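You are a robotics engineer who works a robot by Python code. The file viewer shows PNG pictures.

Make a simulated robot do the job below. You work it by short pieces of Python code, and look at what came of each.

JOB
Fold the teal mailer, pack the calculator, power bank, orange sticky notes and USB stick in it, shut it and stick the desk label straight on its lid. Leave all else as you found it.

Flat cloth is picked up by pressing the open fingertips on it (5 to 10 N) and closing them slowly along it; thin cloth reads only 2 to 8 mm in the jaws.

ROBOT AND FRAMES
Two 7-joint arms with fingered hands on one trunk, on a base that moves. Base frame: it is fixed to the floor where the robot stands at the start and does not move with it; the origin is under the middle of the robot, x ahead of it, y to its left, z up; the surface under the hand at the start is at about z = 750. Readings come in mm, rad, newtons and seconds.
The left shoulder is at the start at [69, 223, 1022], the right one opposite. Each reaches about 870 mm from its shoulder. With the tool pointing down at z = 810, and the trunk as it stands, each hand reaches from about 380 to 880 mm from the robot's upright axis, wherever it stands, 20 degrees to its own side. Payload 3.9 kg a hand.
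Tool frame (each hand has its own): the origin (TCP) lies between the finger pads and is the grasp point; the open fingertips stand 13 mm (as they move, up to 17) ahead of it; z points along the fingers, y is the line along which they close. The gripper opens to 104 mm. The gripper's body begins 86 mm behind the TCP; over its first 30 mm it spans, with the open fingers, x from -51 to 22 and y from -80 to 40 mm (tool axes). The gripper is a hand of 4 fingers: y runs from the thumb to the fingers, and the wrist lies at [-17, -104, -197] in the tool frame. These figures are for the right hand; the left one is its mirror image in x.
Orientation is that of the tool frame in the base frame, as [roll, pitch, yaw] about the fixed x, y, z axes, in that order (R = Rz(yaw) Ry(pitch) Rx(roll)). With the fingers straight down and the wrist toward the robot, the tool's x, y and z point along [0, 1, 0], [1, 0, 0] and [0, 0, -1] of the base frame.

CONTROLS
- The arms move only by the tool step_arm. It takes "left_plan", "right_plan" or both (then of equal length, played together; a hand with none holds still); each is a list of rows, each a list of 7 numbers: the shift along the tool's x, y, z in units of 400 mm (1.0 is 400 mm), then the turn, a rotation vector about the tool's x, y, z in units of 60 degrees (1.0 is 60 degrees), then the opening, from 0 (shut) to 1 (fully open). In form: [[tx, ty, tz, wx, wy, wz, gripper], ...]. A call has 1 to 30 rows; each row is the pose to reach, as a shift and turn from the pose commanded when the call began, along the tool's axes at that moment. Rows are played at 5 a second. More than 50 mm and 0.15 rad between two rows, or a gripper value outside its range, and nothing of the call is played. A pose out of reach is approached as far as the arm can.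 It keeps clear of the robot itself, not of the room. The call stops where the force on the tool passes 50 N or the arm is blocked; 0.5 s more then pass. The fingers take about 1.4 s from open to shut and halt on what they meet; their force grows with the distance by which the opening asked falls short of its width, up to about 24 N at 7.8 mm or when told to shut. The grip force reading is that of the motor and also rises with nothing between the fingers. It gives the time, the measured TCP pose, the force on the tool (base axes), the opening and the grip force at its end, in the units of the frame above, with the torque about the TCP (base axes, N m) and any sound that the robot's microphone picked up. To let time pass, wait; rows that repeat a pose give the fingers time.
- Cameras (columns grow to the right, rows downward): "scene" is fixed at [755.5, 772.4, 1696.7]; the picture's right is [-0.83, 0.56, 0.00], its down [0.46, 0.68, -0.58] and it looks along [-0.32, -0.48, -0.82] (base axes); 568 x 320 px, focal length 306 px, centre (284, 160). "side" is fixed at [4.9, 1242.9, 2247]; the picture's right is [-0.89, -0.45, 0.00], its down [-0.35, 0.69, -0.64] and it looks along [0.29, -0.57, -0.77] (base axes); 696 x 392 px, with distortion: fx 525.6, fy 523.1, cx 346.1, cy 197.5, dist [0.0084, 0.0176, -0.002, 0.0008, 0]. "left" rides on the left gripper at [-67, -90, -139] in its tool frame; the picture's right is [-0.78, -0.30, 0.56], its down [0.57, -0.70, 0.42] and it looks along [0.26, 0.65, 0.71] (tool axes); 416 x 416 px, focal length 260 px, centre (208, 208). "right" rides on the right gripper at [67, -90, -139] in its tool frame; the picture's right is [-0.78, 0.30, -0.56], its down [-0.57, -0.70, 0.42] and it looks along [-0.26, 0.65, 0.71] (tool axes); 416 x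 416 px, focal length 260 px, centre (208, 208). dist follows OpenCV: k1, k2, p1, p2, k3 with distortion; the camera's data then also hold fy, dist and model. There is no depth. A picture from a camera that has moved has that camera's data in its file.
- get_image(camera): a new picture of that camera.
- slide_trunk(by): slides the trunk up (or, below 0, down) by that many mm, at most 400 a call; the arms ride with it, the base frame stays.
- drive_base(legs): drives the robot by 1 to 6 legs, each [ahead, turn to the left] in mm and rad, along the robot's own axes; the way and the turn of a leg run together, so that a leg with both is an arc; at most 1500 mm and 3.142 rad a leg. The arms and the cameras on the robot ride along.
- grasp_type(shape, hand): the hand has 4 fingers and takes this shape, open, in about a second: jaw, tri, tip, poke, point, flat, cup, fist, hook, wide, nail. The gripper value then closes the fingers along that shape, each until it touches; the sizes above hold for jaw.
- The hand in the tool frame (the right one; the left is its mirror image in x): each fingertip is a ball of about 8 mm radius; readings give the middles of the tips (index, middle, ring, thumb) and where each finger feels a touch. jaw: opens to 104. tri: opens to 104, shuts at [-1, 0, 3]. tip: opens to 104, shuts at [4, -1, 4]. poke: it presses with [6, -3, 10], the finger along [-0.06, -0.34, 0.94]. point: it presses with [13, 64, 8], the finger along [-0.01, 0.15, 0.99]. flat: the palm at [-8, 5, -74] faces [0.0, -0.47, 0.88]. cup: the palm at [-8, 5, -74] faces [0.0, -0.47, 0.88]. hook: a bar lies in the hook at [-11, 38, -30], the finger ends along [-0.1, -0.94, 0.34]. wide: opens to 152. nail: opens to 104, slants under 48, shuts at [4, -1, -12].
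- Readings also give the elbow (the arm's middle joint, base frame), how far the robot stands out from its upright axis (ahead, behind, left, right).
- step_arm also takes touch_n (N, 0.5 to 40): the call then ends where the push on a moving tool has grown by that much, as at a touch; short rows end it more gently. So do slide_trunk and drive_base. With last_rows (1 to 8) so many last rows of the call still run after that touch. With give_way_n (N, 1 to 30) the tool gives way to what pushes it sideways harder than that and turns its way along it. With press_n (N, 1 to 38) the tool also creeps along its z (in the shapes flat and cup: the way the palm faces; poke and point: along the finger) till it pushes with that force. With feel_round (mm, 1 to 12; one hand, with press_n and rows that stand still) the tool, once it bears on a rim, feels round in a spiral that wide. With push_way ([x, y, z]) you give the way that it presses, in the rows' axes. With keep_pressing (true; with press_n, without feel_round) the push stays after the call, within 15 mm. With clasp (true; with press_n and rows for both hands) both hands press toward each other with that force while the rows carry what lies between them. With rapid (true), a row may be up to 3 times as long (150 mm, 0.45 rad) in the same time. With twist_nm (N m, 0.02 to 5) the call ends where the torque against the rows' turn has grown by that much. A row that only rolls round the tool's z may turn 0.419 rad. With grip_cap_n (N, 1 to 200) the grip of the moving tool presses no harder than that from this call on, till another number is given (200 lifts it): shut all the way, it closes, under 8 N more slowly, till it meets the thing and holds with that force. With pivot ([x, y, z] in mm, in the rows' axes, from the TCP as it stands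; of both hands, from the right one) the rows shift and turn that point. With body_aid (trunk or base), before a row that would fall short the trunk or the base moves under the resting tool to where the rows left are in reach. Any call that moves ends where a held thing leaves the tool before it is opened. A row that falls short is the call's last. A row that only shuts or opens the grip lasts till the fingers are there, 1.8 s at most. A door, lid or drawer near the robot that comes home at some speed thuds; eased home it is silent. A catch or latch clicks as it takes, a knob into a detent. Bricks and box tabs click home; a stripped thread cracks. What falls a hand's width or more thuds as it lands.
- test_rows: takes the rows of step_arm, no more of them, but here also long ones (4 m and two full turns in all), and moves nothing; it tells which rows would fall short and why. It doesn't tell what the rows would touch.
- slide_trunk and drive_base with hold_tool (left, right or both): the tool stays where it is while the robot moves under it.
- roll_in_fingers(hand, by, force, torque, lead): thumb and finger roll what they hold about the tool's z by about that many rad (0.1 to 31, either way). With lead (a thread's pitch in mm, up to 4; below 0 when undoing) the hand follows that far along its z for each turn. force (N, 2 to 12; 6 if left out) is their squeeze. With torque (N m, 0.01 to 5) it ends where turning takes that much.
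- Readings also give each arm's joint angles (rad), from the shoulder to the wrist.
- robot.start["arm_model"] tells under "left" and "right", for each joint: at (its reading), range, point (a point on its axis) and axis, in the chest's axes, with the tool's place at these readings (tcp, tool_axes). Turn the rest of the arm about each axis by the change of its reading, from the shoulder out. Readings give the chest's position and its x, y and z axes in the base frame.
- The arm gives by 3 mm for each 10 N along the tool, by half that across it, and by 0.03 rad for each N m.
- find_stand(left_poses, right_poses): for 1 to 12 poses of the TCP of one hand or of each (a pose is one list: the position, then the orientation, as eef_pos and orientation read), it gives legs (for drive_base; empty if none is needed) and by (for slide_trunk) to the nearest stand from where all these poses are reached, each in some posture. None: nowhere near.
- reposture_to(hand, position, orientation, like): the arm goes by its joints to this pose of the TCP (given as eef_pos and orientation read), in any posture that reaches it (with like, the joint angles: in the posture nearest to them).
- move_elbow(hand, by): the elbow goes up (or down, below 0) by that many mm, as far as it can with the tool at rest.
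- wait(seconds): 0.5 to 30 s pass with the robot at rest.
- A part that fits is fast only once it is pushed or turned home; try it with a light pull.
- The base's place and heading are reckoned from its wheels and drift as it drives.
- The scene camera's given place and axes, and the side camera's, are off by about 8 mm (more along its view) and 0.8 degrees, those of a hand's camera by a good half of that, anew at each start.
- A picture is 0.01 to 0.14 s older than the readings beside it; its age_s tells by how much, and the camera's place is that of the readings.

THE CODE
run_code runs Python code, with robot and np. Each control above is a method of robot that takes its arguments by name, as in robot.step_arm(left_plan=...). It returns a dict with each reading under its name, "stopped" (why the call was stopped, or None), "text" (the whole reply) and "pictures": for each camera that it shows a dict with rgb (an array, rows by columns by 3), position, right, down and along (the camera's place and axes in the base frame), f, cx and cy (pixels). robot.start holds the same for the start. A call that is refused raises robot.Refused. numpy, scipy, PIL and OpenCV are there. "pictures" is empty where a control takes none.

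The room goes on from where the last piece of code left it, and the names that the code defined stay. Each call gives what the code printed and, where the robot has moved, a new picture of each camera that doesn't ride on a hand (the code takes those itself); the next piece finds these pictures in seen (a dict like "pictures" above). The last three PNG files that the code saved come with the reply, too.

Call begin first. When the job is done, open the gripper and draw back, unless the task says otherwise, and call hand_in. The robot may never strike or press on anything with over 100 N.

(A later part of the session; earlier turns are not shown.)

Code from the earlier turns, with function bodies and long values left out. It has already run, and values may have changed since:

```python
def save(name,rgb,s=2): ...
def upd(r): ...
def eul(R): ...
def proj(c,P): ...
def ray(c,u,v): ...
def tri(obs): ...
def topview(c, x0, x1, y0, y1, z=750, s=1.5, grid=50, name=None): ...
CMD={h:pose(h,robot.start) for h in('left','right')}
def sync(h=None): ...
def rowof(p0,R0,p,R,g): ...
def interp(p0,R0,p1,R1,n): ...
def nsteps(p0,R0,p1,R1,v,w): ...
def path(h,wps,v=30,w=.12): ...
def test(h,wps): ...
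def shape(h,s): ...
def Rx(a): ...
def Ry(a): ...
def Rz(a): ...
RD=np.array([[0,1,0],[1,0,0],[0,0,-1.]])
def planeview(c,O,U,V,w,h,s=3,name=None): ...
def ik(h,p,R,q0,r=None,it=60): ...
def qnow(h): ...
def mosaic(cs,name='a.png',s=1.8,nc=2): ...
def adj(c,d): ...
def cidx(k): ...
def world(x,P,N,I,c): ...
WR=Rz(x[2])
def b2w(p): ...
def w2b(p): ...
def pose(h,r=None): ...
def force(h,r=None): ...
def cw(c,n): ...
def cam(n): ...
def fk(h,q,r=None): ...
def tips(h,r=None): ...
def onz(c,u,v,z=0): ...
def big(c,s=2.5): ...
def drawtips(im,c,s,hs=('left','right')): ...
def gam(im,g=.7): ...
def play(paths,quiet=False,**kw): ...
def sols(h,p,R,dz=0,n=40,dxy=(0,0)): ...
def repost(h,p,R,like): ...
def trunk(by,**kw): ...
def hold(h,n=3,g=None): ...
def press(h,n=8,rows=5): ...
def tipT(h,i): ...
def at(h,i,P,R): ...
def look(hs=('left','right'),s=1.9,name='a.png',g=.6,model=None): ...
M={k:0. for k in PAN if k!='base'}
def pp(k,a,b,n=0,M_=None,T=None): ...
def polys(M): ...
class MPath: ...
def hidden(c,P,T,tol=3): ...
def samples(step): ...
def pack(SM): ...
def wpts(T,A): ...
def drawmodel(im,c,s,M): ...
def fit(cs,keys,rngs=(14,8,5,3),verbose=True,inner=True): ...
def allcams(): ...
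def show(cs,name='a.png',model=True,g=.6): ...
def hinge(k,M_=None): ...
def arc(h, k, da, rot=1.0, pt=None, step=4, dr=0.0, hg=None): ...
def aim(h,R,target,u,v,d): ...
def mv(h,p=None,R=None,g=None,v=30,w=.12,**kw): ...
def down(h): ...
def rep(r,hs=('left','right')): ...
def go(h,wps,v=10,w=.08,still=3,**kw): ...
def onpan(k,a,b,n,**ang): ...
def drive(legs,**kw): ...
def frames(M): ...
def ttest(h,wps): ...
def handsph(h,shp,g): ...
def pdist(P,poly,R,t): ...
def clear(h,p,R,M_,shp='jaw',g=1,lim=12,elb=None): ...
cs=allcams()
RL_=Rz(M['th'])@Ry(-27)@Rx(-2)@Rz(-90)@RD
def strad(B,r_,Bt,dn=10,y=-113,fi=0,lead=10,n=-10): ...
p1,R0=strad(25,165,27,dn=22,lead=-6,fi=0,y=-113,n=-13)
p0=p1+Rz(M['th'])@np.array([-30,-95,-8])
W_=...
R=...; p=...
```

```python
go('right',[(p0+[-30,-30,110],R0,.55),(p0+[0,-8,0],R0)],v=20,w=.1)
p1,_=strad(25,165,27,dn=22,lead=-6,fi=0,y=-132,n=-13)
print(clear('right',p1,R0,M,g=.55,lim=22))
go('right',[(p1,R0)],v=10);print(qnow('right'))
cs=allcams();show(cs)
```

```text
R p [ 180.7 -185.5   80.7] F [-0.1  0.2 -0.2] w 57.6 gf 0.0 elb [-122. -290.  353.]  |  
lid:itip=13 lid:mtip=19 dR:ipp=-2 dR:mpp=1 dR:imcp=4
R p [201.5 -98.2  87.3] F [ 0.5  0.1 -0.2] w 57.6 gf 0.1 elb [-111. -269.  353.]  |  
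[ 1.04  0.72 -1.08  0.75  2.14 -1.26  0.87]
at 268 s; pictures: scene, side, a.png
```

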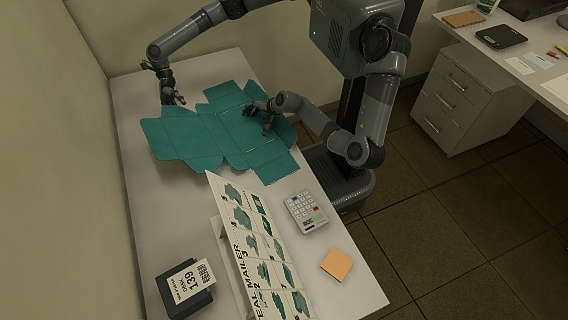

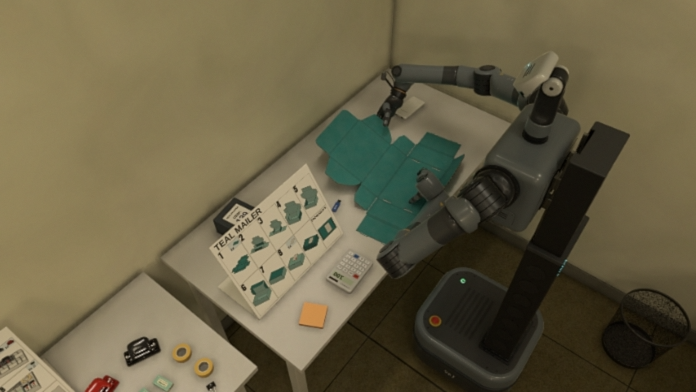

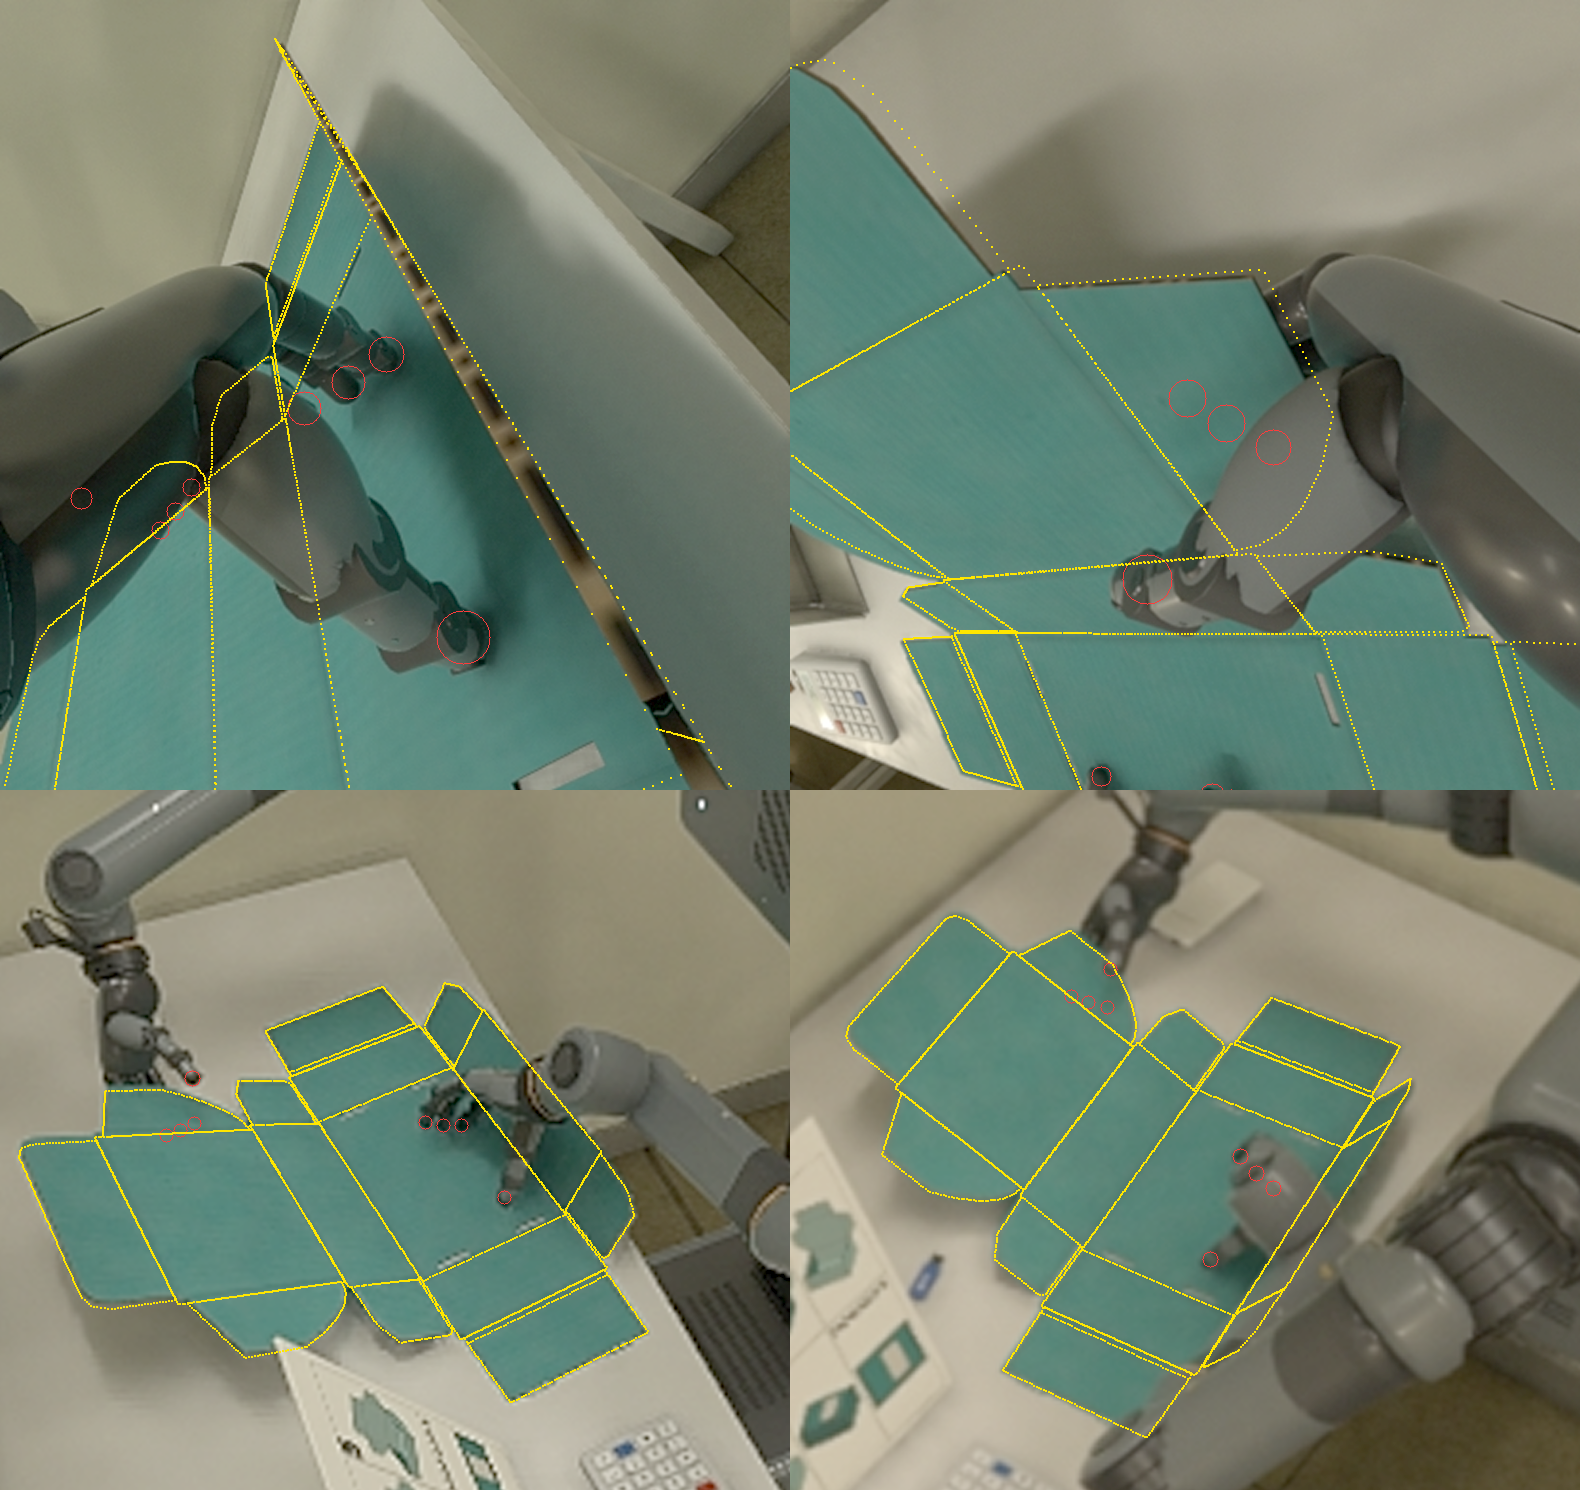

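```python
for B,Bt,fi,r_,ld,y in((38,38,0,155,6,-120),(50,50,1,135,10,-114),(62,62,1,122,10,-113),(76,72,2,97,10,-113),(90,82,2,95,10,-113)):
    r=go('right',[strad(B,r_,Bt,fi=fi,lead=ld,y=y)],v=8,w=.05)
    if r['short'] or np.linalg.norm(force('right'))>6:break
M.update(B=B-3,lid=5);cs=allcams();fit(cs,['x','y','th','F','pb','B','lid','dR'],rngs=(25,14,8,4));show(cs);print(qnow('right'))
```

```text
R p [170.7 -96.1 111.9] F [ 0.3 -0.3 -0.3] w 57.3 gf 0.2 elb [-155. -330.  338.]  |  
R p [147.5 -92.6 130.4] F [ 1.1 -0.3 -0.6] w 57.5 gf 0.1 elb [-186. -355.  333.] T{'i': [10, 29, 4], 'm': [-11, 31, 6]} |  
R p [111.8 -96.9 131.1] F [ 1.6 -0.1 -0. ] w 57.1 gf 0.2 elb [-227. -382.  330.] T{'i': [10, 30, 5], 'm': [-11, 30, 5]} |  
R p [ 79.2 -92.1 136.5] F [ 2.2 -0.7 -0.3] w 57.5 gf 0.1 elb [-267. -392.  314.] T{'m': [-12, 30, 5], 'r': [-33, 31, 2]} |  
R p [ 51.2 -95.5 134.7] F [ 2.3 -0.6  0.3] w 57.7 gf 0.0 elb [-306. -394.  293.] T{'m': [-12, 29, 4], 'r': [-34, 31, 1]} |  
x=-23.6±0.2 y=12.9±0.3 th=6.3±0.1 F=54.2±0.5 pb=0.8±0.1 B=88.0±0.4 lid=1.3±0.5 dR=2.1±0.8 n [34, 96, 249, 174] med 0.6
[ 0.16  1.05 -0.42  1.67  2.46 -0.85  0.02]
at 280 s; pictures: scene, side, a.png
```

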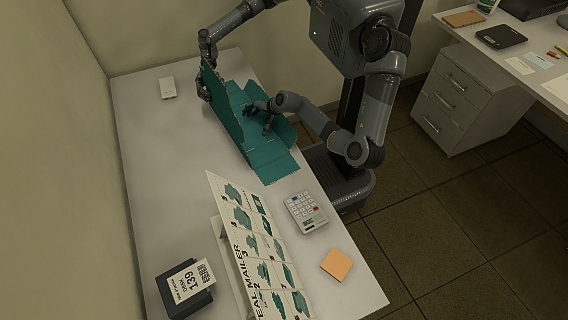

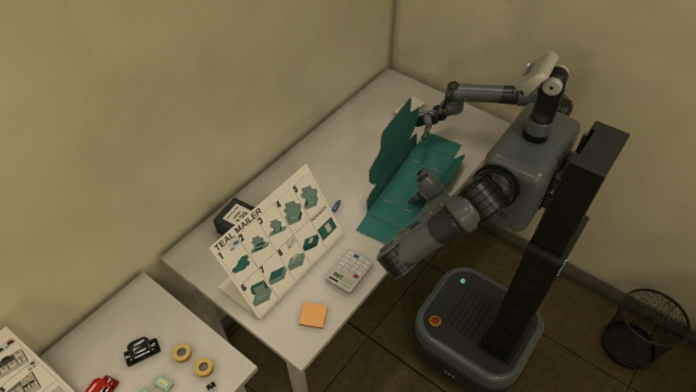

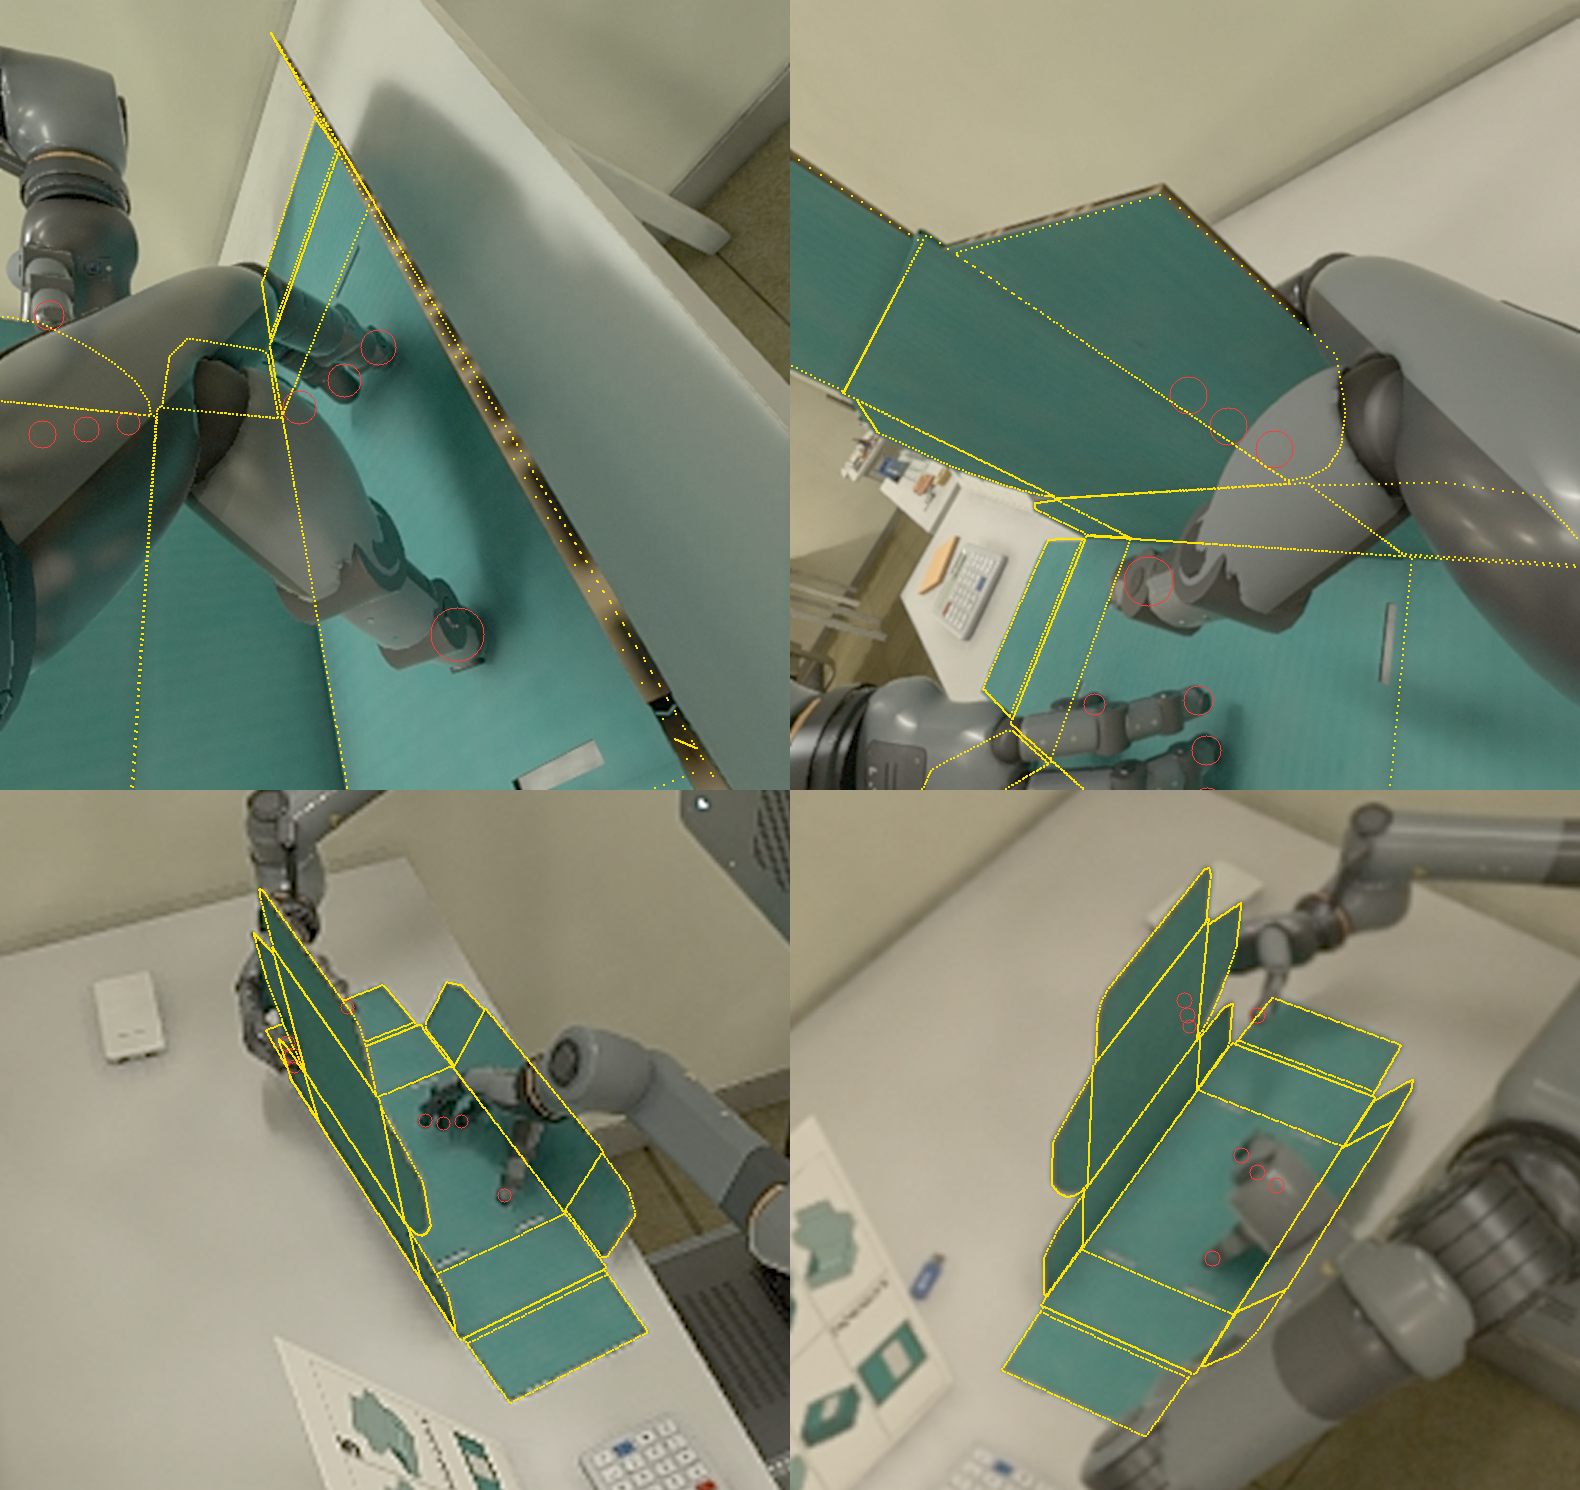

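```python
for B,Bt,fi,r_,ld,y in((102,90,2,93,10,-113),(113,97,2,92,10,-113),(121,102,2,92,10,-113)):
    r=go('right',[strad(B,r_,Bt,fi=fi,lead=ld,y=y)],v=6,w=.05);print('  L',np.array(r['left_mean force'])@WR)
    if r['short'] or np.linalg.norm(force('right'))>6:break
M.update(B=B-3,lid=5);cs=allcams();fit(cs,['x','y','th','pb','B','lid','dR'],rngs=(25,14,8,4));show(cs,'b.png')
go('right',[strad(105,92,92,fi=2),strad(90,95,82,fi=2),strad(78,97,75,fi=2)],v=6,w=.05)
M.update(B=88,lid=0);cs=allcams();fit(cs,['x','y','th','pb','B','lid','dR'],rngs=(25,14,8,4));show(cs)
```

```text
R p [ 25.6 -97.4 127.5] F [ 1.9 -0.3  0.6] w 57.7 gf 0.1 elb [-334. -391.  276.] T{'r': [-34, 30, 1]} |  
  L [-0.47  0.5  14.7 ]
R p [  4.9 -98.4 118.3] F [1.6 0.4 0.8] w 57.7 gf 0.0 elb [-361. -378.  266.] T{'r': [-34, 31, 1]} |  
  L [-0.27  0.41 14.4 ]
R p [ -11.2 -100.9  109.7] F [1.7 0.2 1.1] w 57.7 gf 0.1 elb [-375. -376.  253.] T{'r': [-35, 32, 1]} |  
  L [-0.58  0.72 14.5 ]
x=-23.6±0.1 y=12.8±0.4 th=6.3±0.1 pb=0.6±0.2 B=110.6±0.2 lid=14.7±0.4 dR=5.6±0.6 n [34, 27, 223, 204] med 0.32
R p [ 75.3 -91.7 135.5] F [-0.1  0.  -0.3] w 57.7 gf 0.0 elb [-284. -384.  287.]  |  
x=-23.6±0.2 y=12.3±0.3 th=6.3±0.0 pb=0.7±0.1 B=87.3±0.3 lid=-0.6±0.5 dR=1.7±0.7 n [36, 106, 233, 184] med 0.58
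at 294 s; pictures: scene, side, b.png, a.png
```

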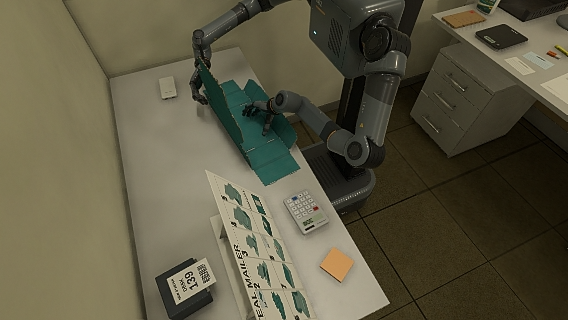

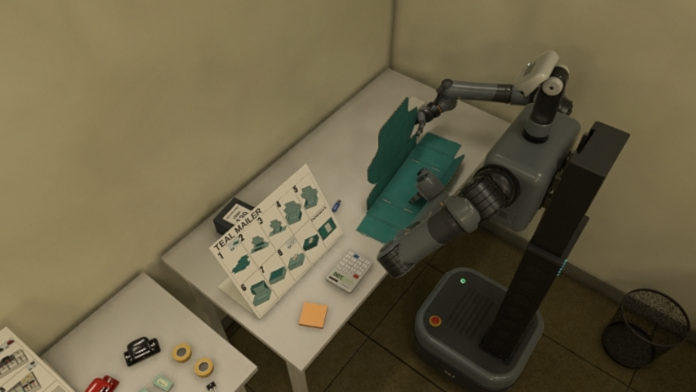

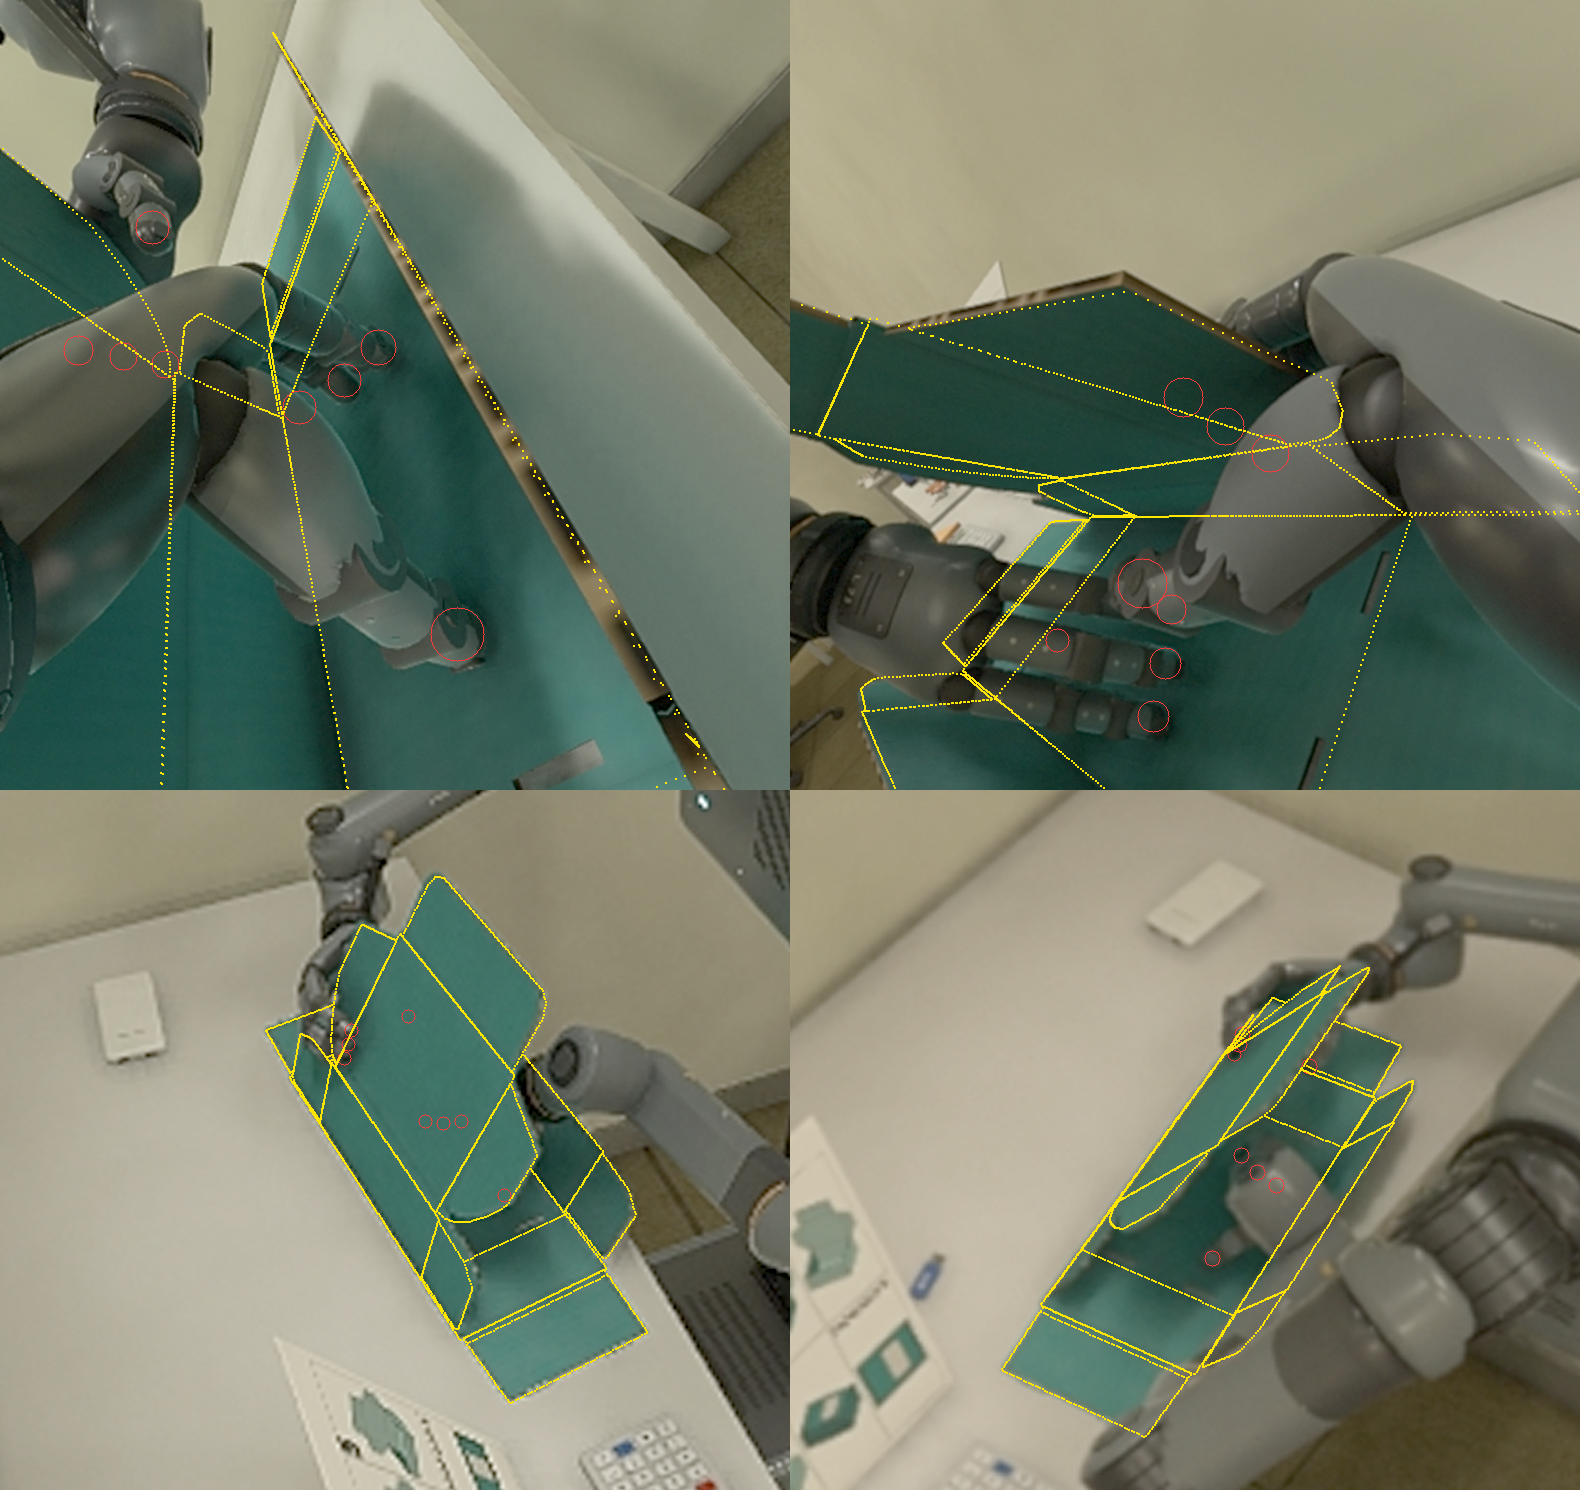

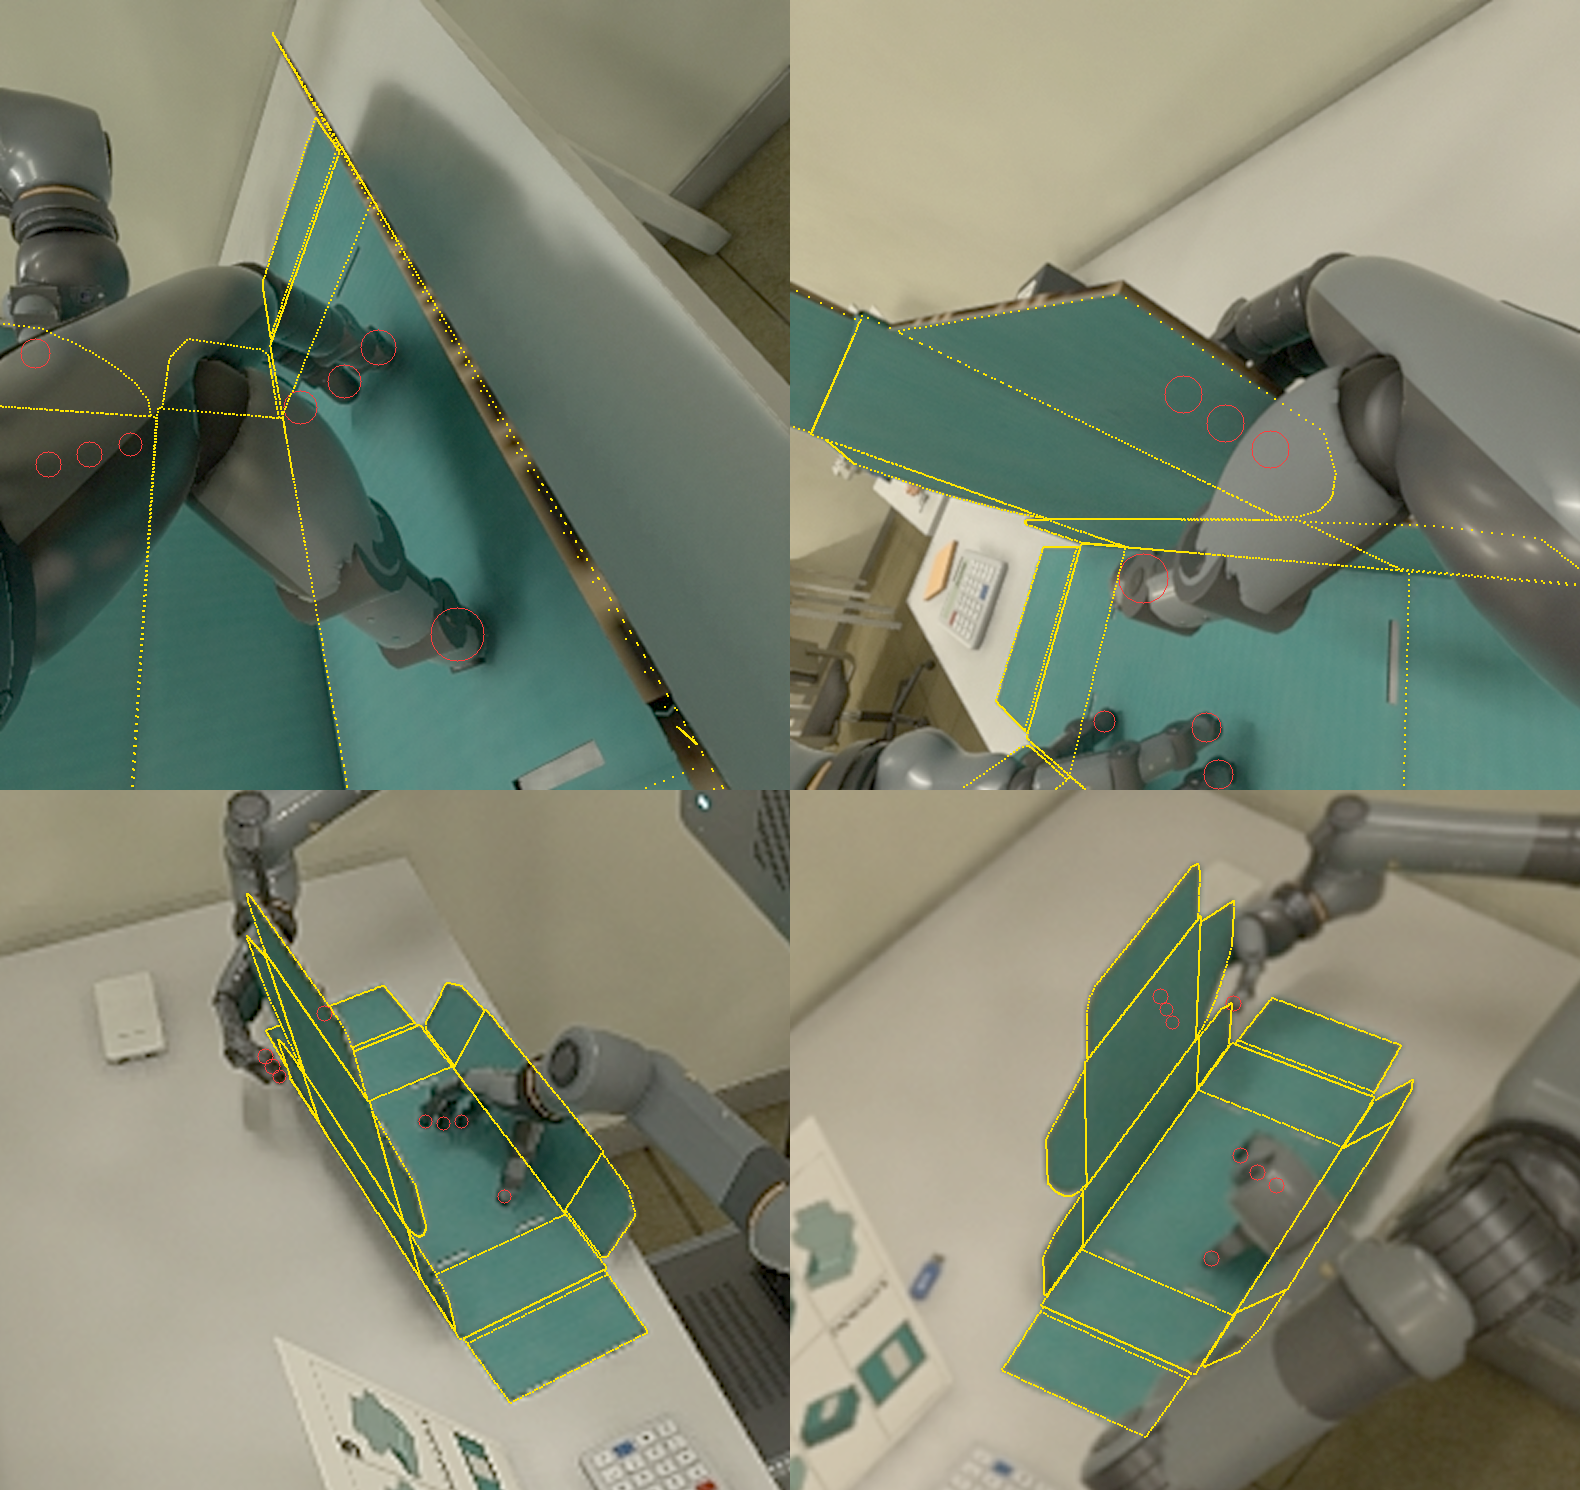

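```python
p,R=CMD['right']
go('right',[(p+Rz(M['th'])@[-8,-40,0],),(p+Rz(M['th'])@[-25,-115,10],),([-60,-230,170],Rz(45)@Ry(-10)@RD,.45)],v=20,w=.1,still=0)
mv('left',CMD['left'][0]+[-5,0,40]);sync('left')
RL_=Rz(M['th'])@Ry(-8)@Rx(-2)@Rz(-90)@RD
p=pp('base',10,45,13);M['pb']=0
print(clear('left',p,RL_,{**M,'F':116},lim=20,elb=[-250,450,280]))
go('left',[(p+[0,0,25],RL_)],v=15,still=0)
drive([[-70,0]],hold_tool='both')
RP=Rz(M['th'])@Ry(-25)@RD
P1=pp('F',-82-55,-62,0,M_={**M,'F':56.5});P0=P1-RP[:,2]*55
print(ttest('right',[(P0+[20,-30,40],RP),(P0,RP),(P1,RP)]),qnow('right'))
```

```text
R p [ -60.  -230.   170.2] F [ 0.3  0.2 -0.1] w 46.9 gf 0.1 elb [-478. -428.  428.]  |  
!! left off by [ 0.88  1.52 -6.7 ] ang 0.008880261872690908
L p [-68.5  33.3  46.9] F [0.3 0.8 0.4] w 98.8 gf 0.0 elb [-236.  471.  258.]  |  
base:ttip=-1 base:itip=1 base:mtip=3 oL:ttip=12 table:ttip=2
L p [-17.5  56.3  40.3] F [0.2 0.  0.8] w 99.8 gf 0.0 elb [-178.  477.  326.]  |  
L p [-17.5  57.1  39.9] F [-0.5  0.1 -0.6] w 99.8 gf 0.2 elb [-214.  452.  350.]  | R p [ -58.6 -230.1  169. ] F [-0.3  0.1 -0.3] w 46.9 gf 0.1 elb [-460. -442.  465.]  |  
chest [-516.96   69.51  437.5 ]
right hand would fall short: row 1 (row 1: joint 4 at its end (1 is at the shoulder); short by 36.0 mm and 0.157 rad; another posture of the arm reaches the last pose; with body_aid the robot looks for a place from which the rows are in reach) [-0.57  1.64  0.26  2.26  1.78 -0.5  -0.41]
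at 305 s; pictures: scene, side
```

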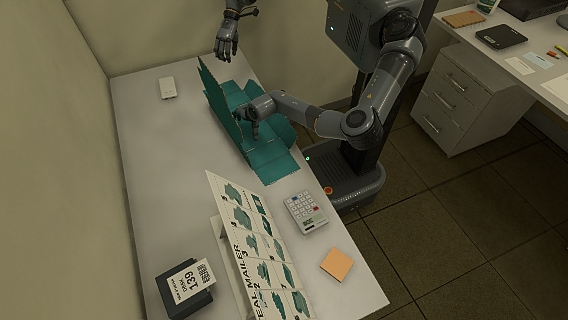

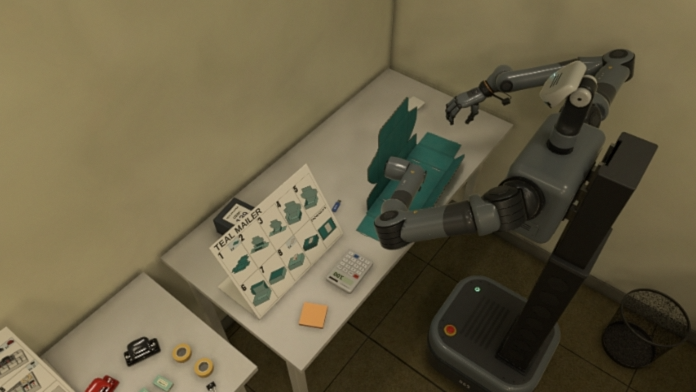

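```python
def elbow(h,by):
    r=upd(robot.move_elbow(hand=h,by=by));sync(h);rep(r,(h,));print(qnow(h))
elbow('right',-160)
trunk(50,hold_tool='both')
p=pp('base',10,45,13)
mv('left',p+[0,0,-8],v=3,touch_n=3)
play({'left':hold('left',9)},press_n=14,keep_pressing=True,push_way=down('left'))
RP=Rz(M['th'])@Ry(-22)@RD
P0=P1-RP[:,2]*45
W_=[(P0+[25,-40,30],Rz(15)@Ry(-12)@RD),(P0,RP),(P1,RP)]
t=ttest('right',W_);print(t)
if 'every' in t:
    go('right',W_,v=15)
cs=allcams();fit(cs,['x','y','th','F','B','lid']);show(cs)
```

```text
R p [ -58.8 -229.7  169.2] F [ 0.5 -0.4 -1.1] w 46.9 gf 0.1 elb [-486. -407.  305.]  |  
[-0.33  1.06  0.22  2.28  1.42 -1.01 -0.39]
L p [-17.4  57.4  39.6] F [-0.3 -0.7  0.5] w 99.8 gf 0.0 elb [-217.  438.  372.]  | R p [ -58.6 -230.   168.8] F [0.4 0.1 0.1] w 46.9 gf 0.1 elb [-491. -398.  340.]  |  
L p [-18.2  58.5  11.7] F [0.3 0.8 2.1] w 103.9 gf 0.1 elb [-218.  430.  361.] T{'t': [-1, -60, 8]} | STOP stopped in row 12 (left hand): the force on the tool changed by as much as was asked; the  
L p [-17.8  57.8  12.6] F [-0.9  1.5 12.3] w 93.7 gf 0.1 elb [-218.  429.  360.] T{'i': [-13, 60, 10], 'm': [7, 64, 12], 't': [-3, -67, 7]} |  
every row is in reach
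R p [-130.   -62.6   46.7] F [ 0.2  0.1 -0.4] w 47.2 gf 0.1 elb [-622. -181.  253.]  |  
x=-23.2±0.2 y=10.8±0.3 th=6.2±0.0 F=53.3±0.5 B=86.0±0.3 lid=1.2±0.4 n [41, 81, 239, 185] med 0.6
at 318 s; pictures: scene, side, a.png
```

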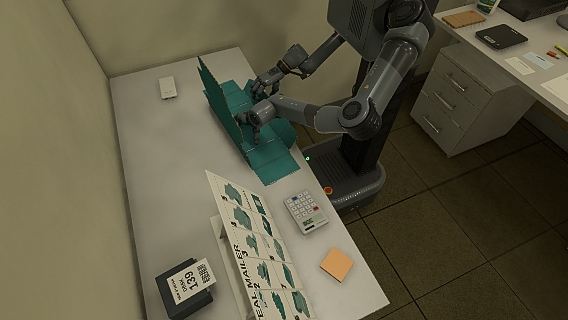

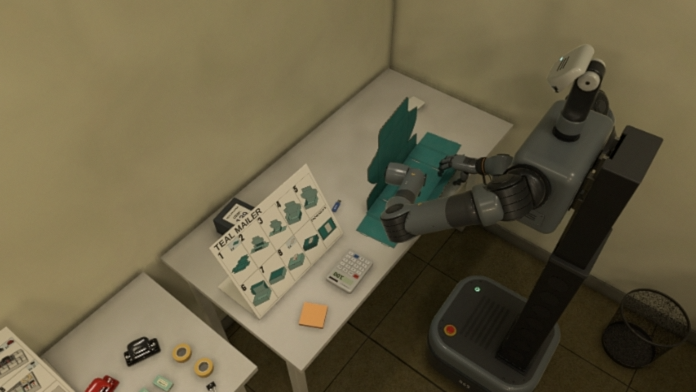

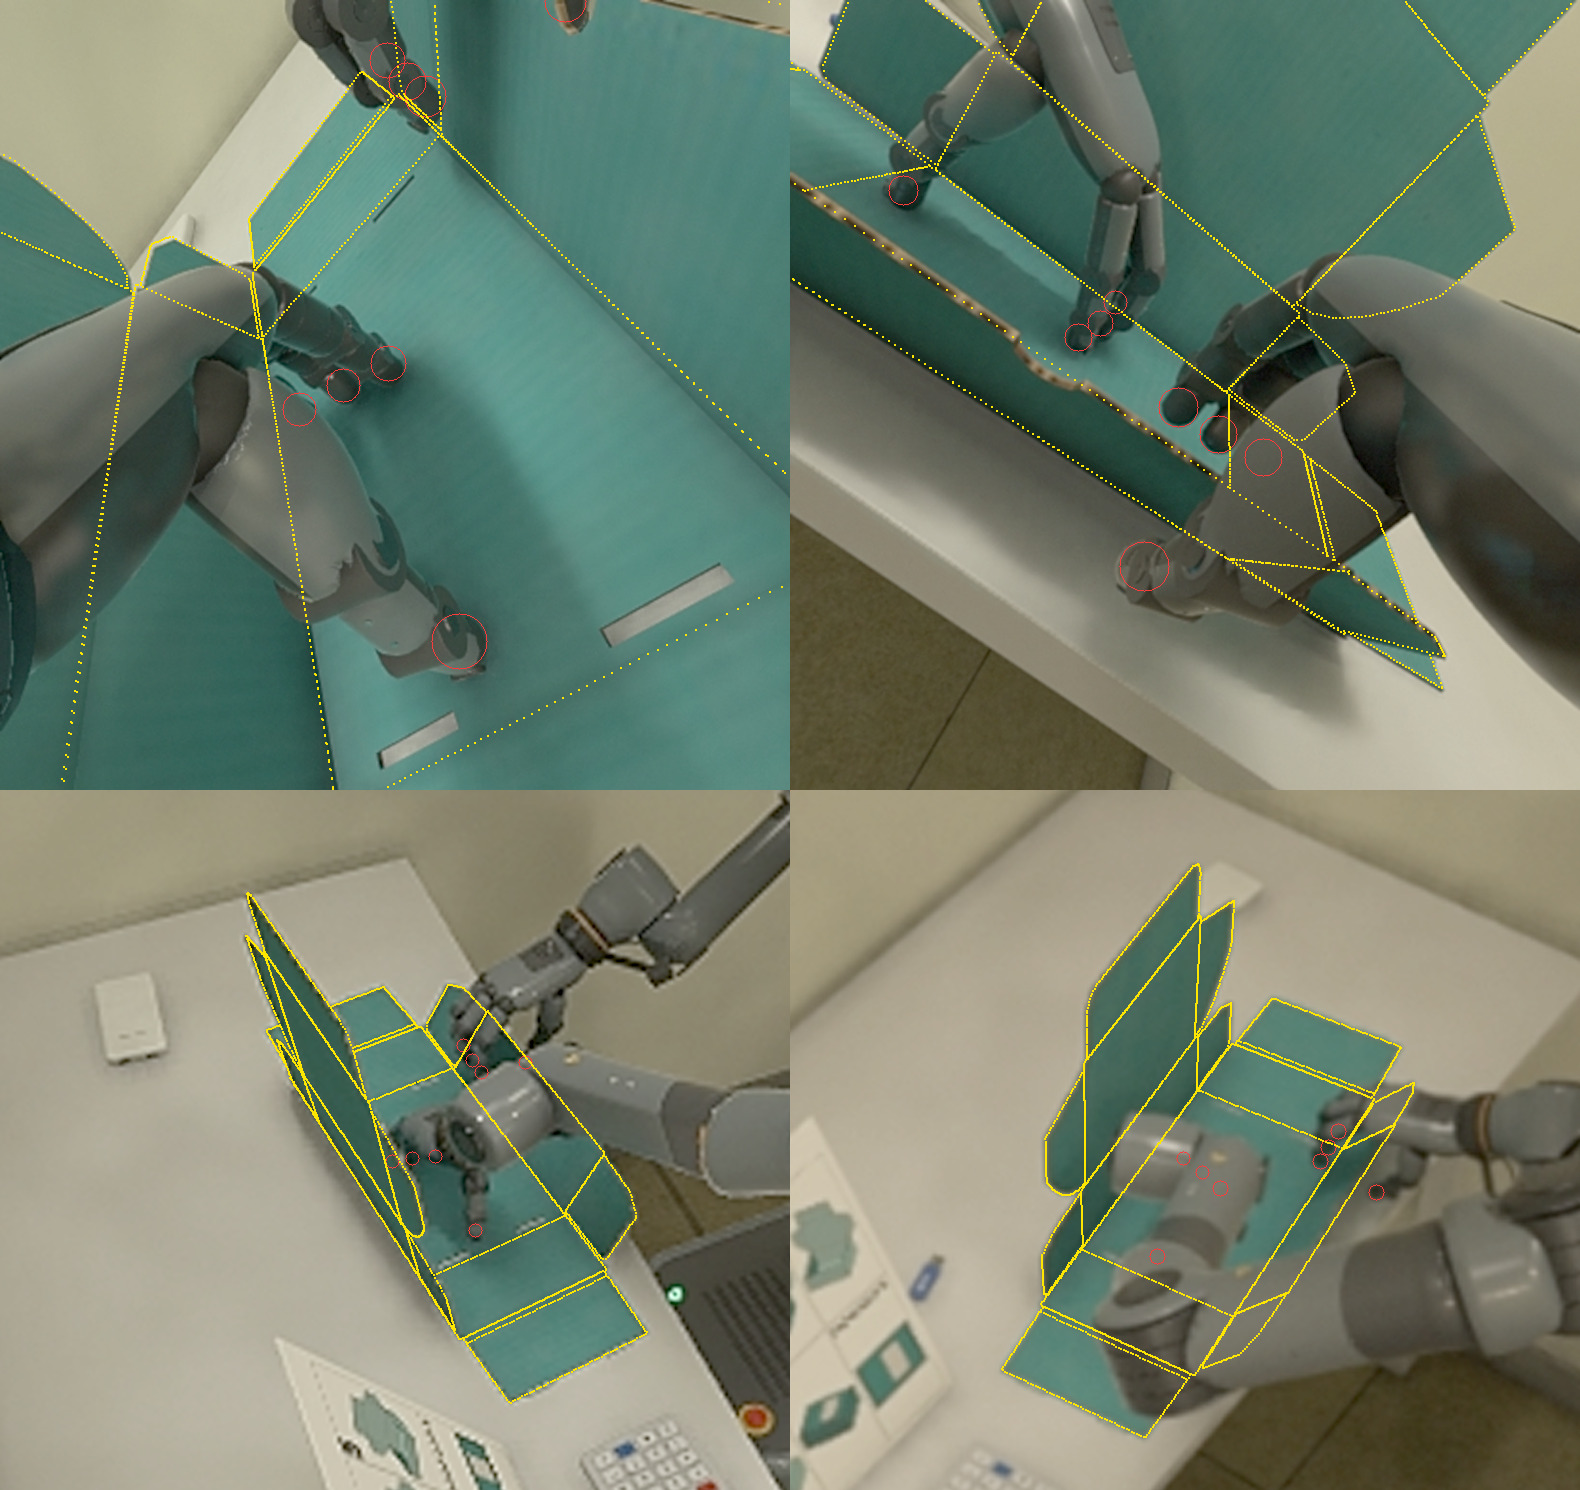

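```python
M['F']=55.5
play({'right':hold('right',4,0)},grip_cap_n=10)
HF=hinge('F')
for da in(30,20,12):
    P=arc('right','F',da,rot=.6,step=3,hg=HF);r=play({'right':P+[P[-1]]*3})
    if r['short']:break
M['F']=115;cs=allcams();fit(cs,['x','y','th','F'])
P=arc('right','F',-28,rot=.6,step=3,hg=HF);r=play({'right':P+[P[-1]]*3})
play({'right':hold('right',4,.4)})
M['F']=88;cs=allcams();fit(cs,['x','y','th','F','B','lid']);show(cs);print(qnow('right'))
```

```text
R p [-128.2  -63.5   48. ] F [0.6 0.1 0.6] w 0.0 gf 9.2 elb [-621. -186.  254.] T{'i': [8, -2, 6], 'm': [-11, -2, 4], 'r': [-29, -1, 2], 't': [0, -5, 1]} |  
R p [-104.1  -59.8   56.2] F [-3.2 -1.3  1.4] w 0.0 gf 10.4 elb [-536. -224.  218.] T{'i': [8, -3, 4], 'm': [-11, -3, 4], 'r': [-30, -3, 1], 't': [-1, -6, 2]} |  
R p [-85.1 -56.6  56.5] F [-3.2 -1.6  4.7] w 0.0 gf 9.5 elb [-471. -213.  202.] T{'i': [7, -2, 3], 'r': [-30, -3, 0], 't': [0, -6, 2]} |  
R p [-73.8 -55.5  53.6] F [-3.1 -1.3  5.7] w 0.0 gf 9.8 elb [-438. -203.  201.] T{'i': [7, -3, 4], 'm': [-10, -3, 2], 'r': [-30, -3, 0], 't': [0, -6, 3]} |  
x=-23.8±0.1 y=11.6±0.3 th=6.2±0.0 F=111.2±0.3 n [33, 102, 225, 228] med 0.63
R p [-98.7 -58.2  58.1] F [-0.4 -1.3  3.1] w 0.0 gf 9.5 elb [-519. -227.  214.] T{'i': [7, -2, 4], 'm': [-11, -2, 3], 'r': [-30, -2, 1], 't': [0, -5, 3]} |  
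R p [-97.9 -58.6  56.8] F [ 0.  -0.1  0.6] w 41.0 gf 0.0 elb [-519. -227.  214.]  |  
x=-22.8±0.2 y=10.9±0.3 th=6.3±0.0 F=79.6±0.4 B=86.0±0.3 lid=1.2±0.5 n [47, 41, 215, 177] med 0.33
[-0.33  0.32 -0.59  2.15 -0.24 -1.11  0.53]
at 337 s; pictures: scene, side, a.png
```

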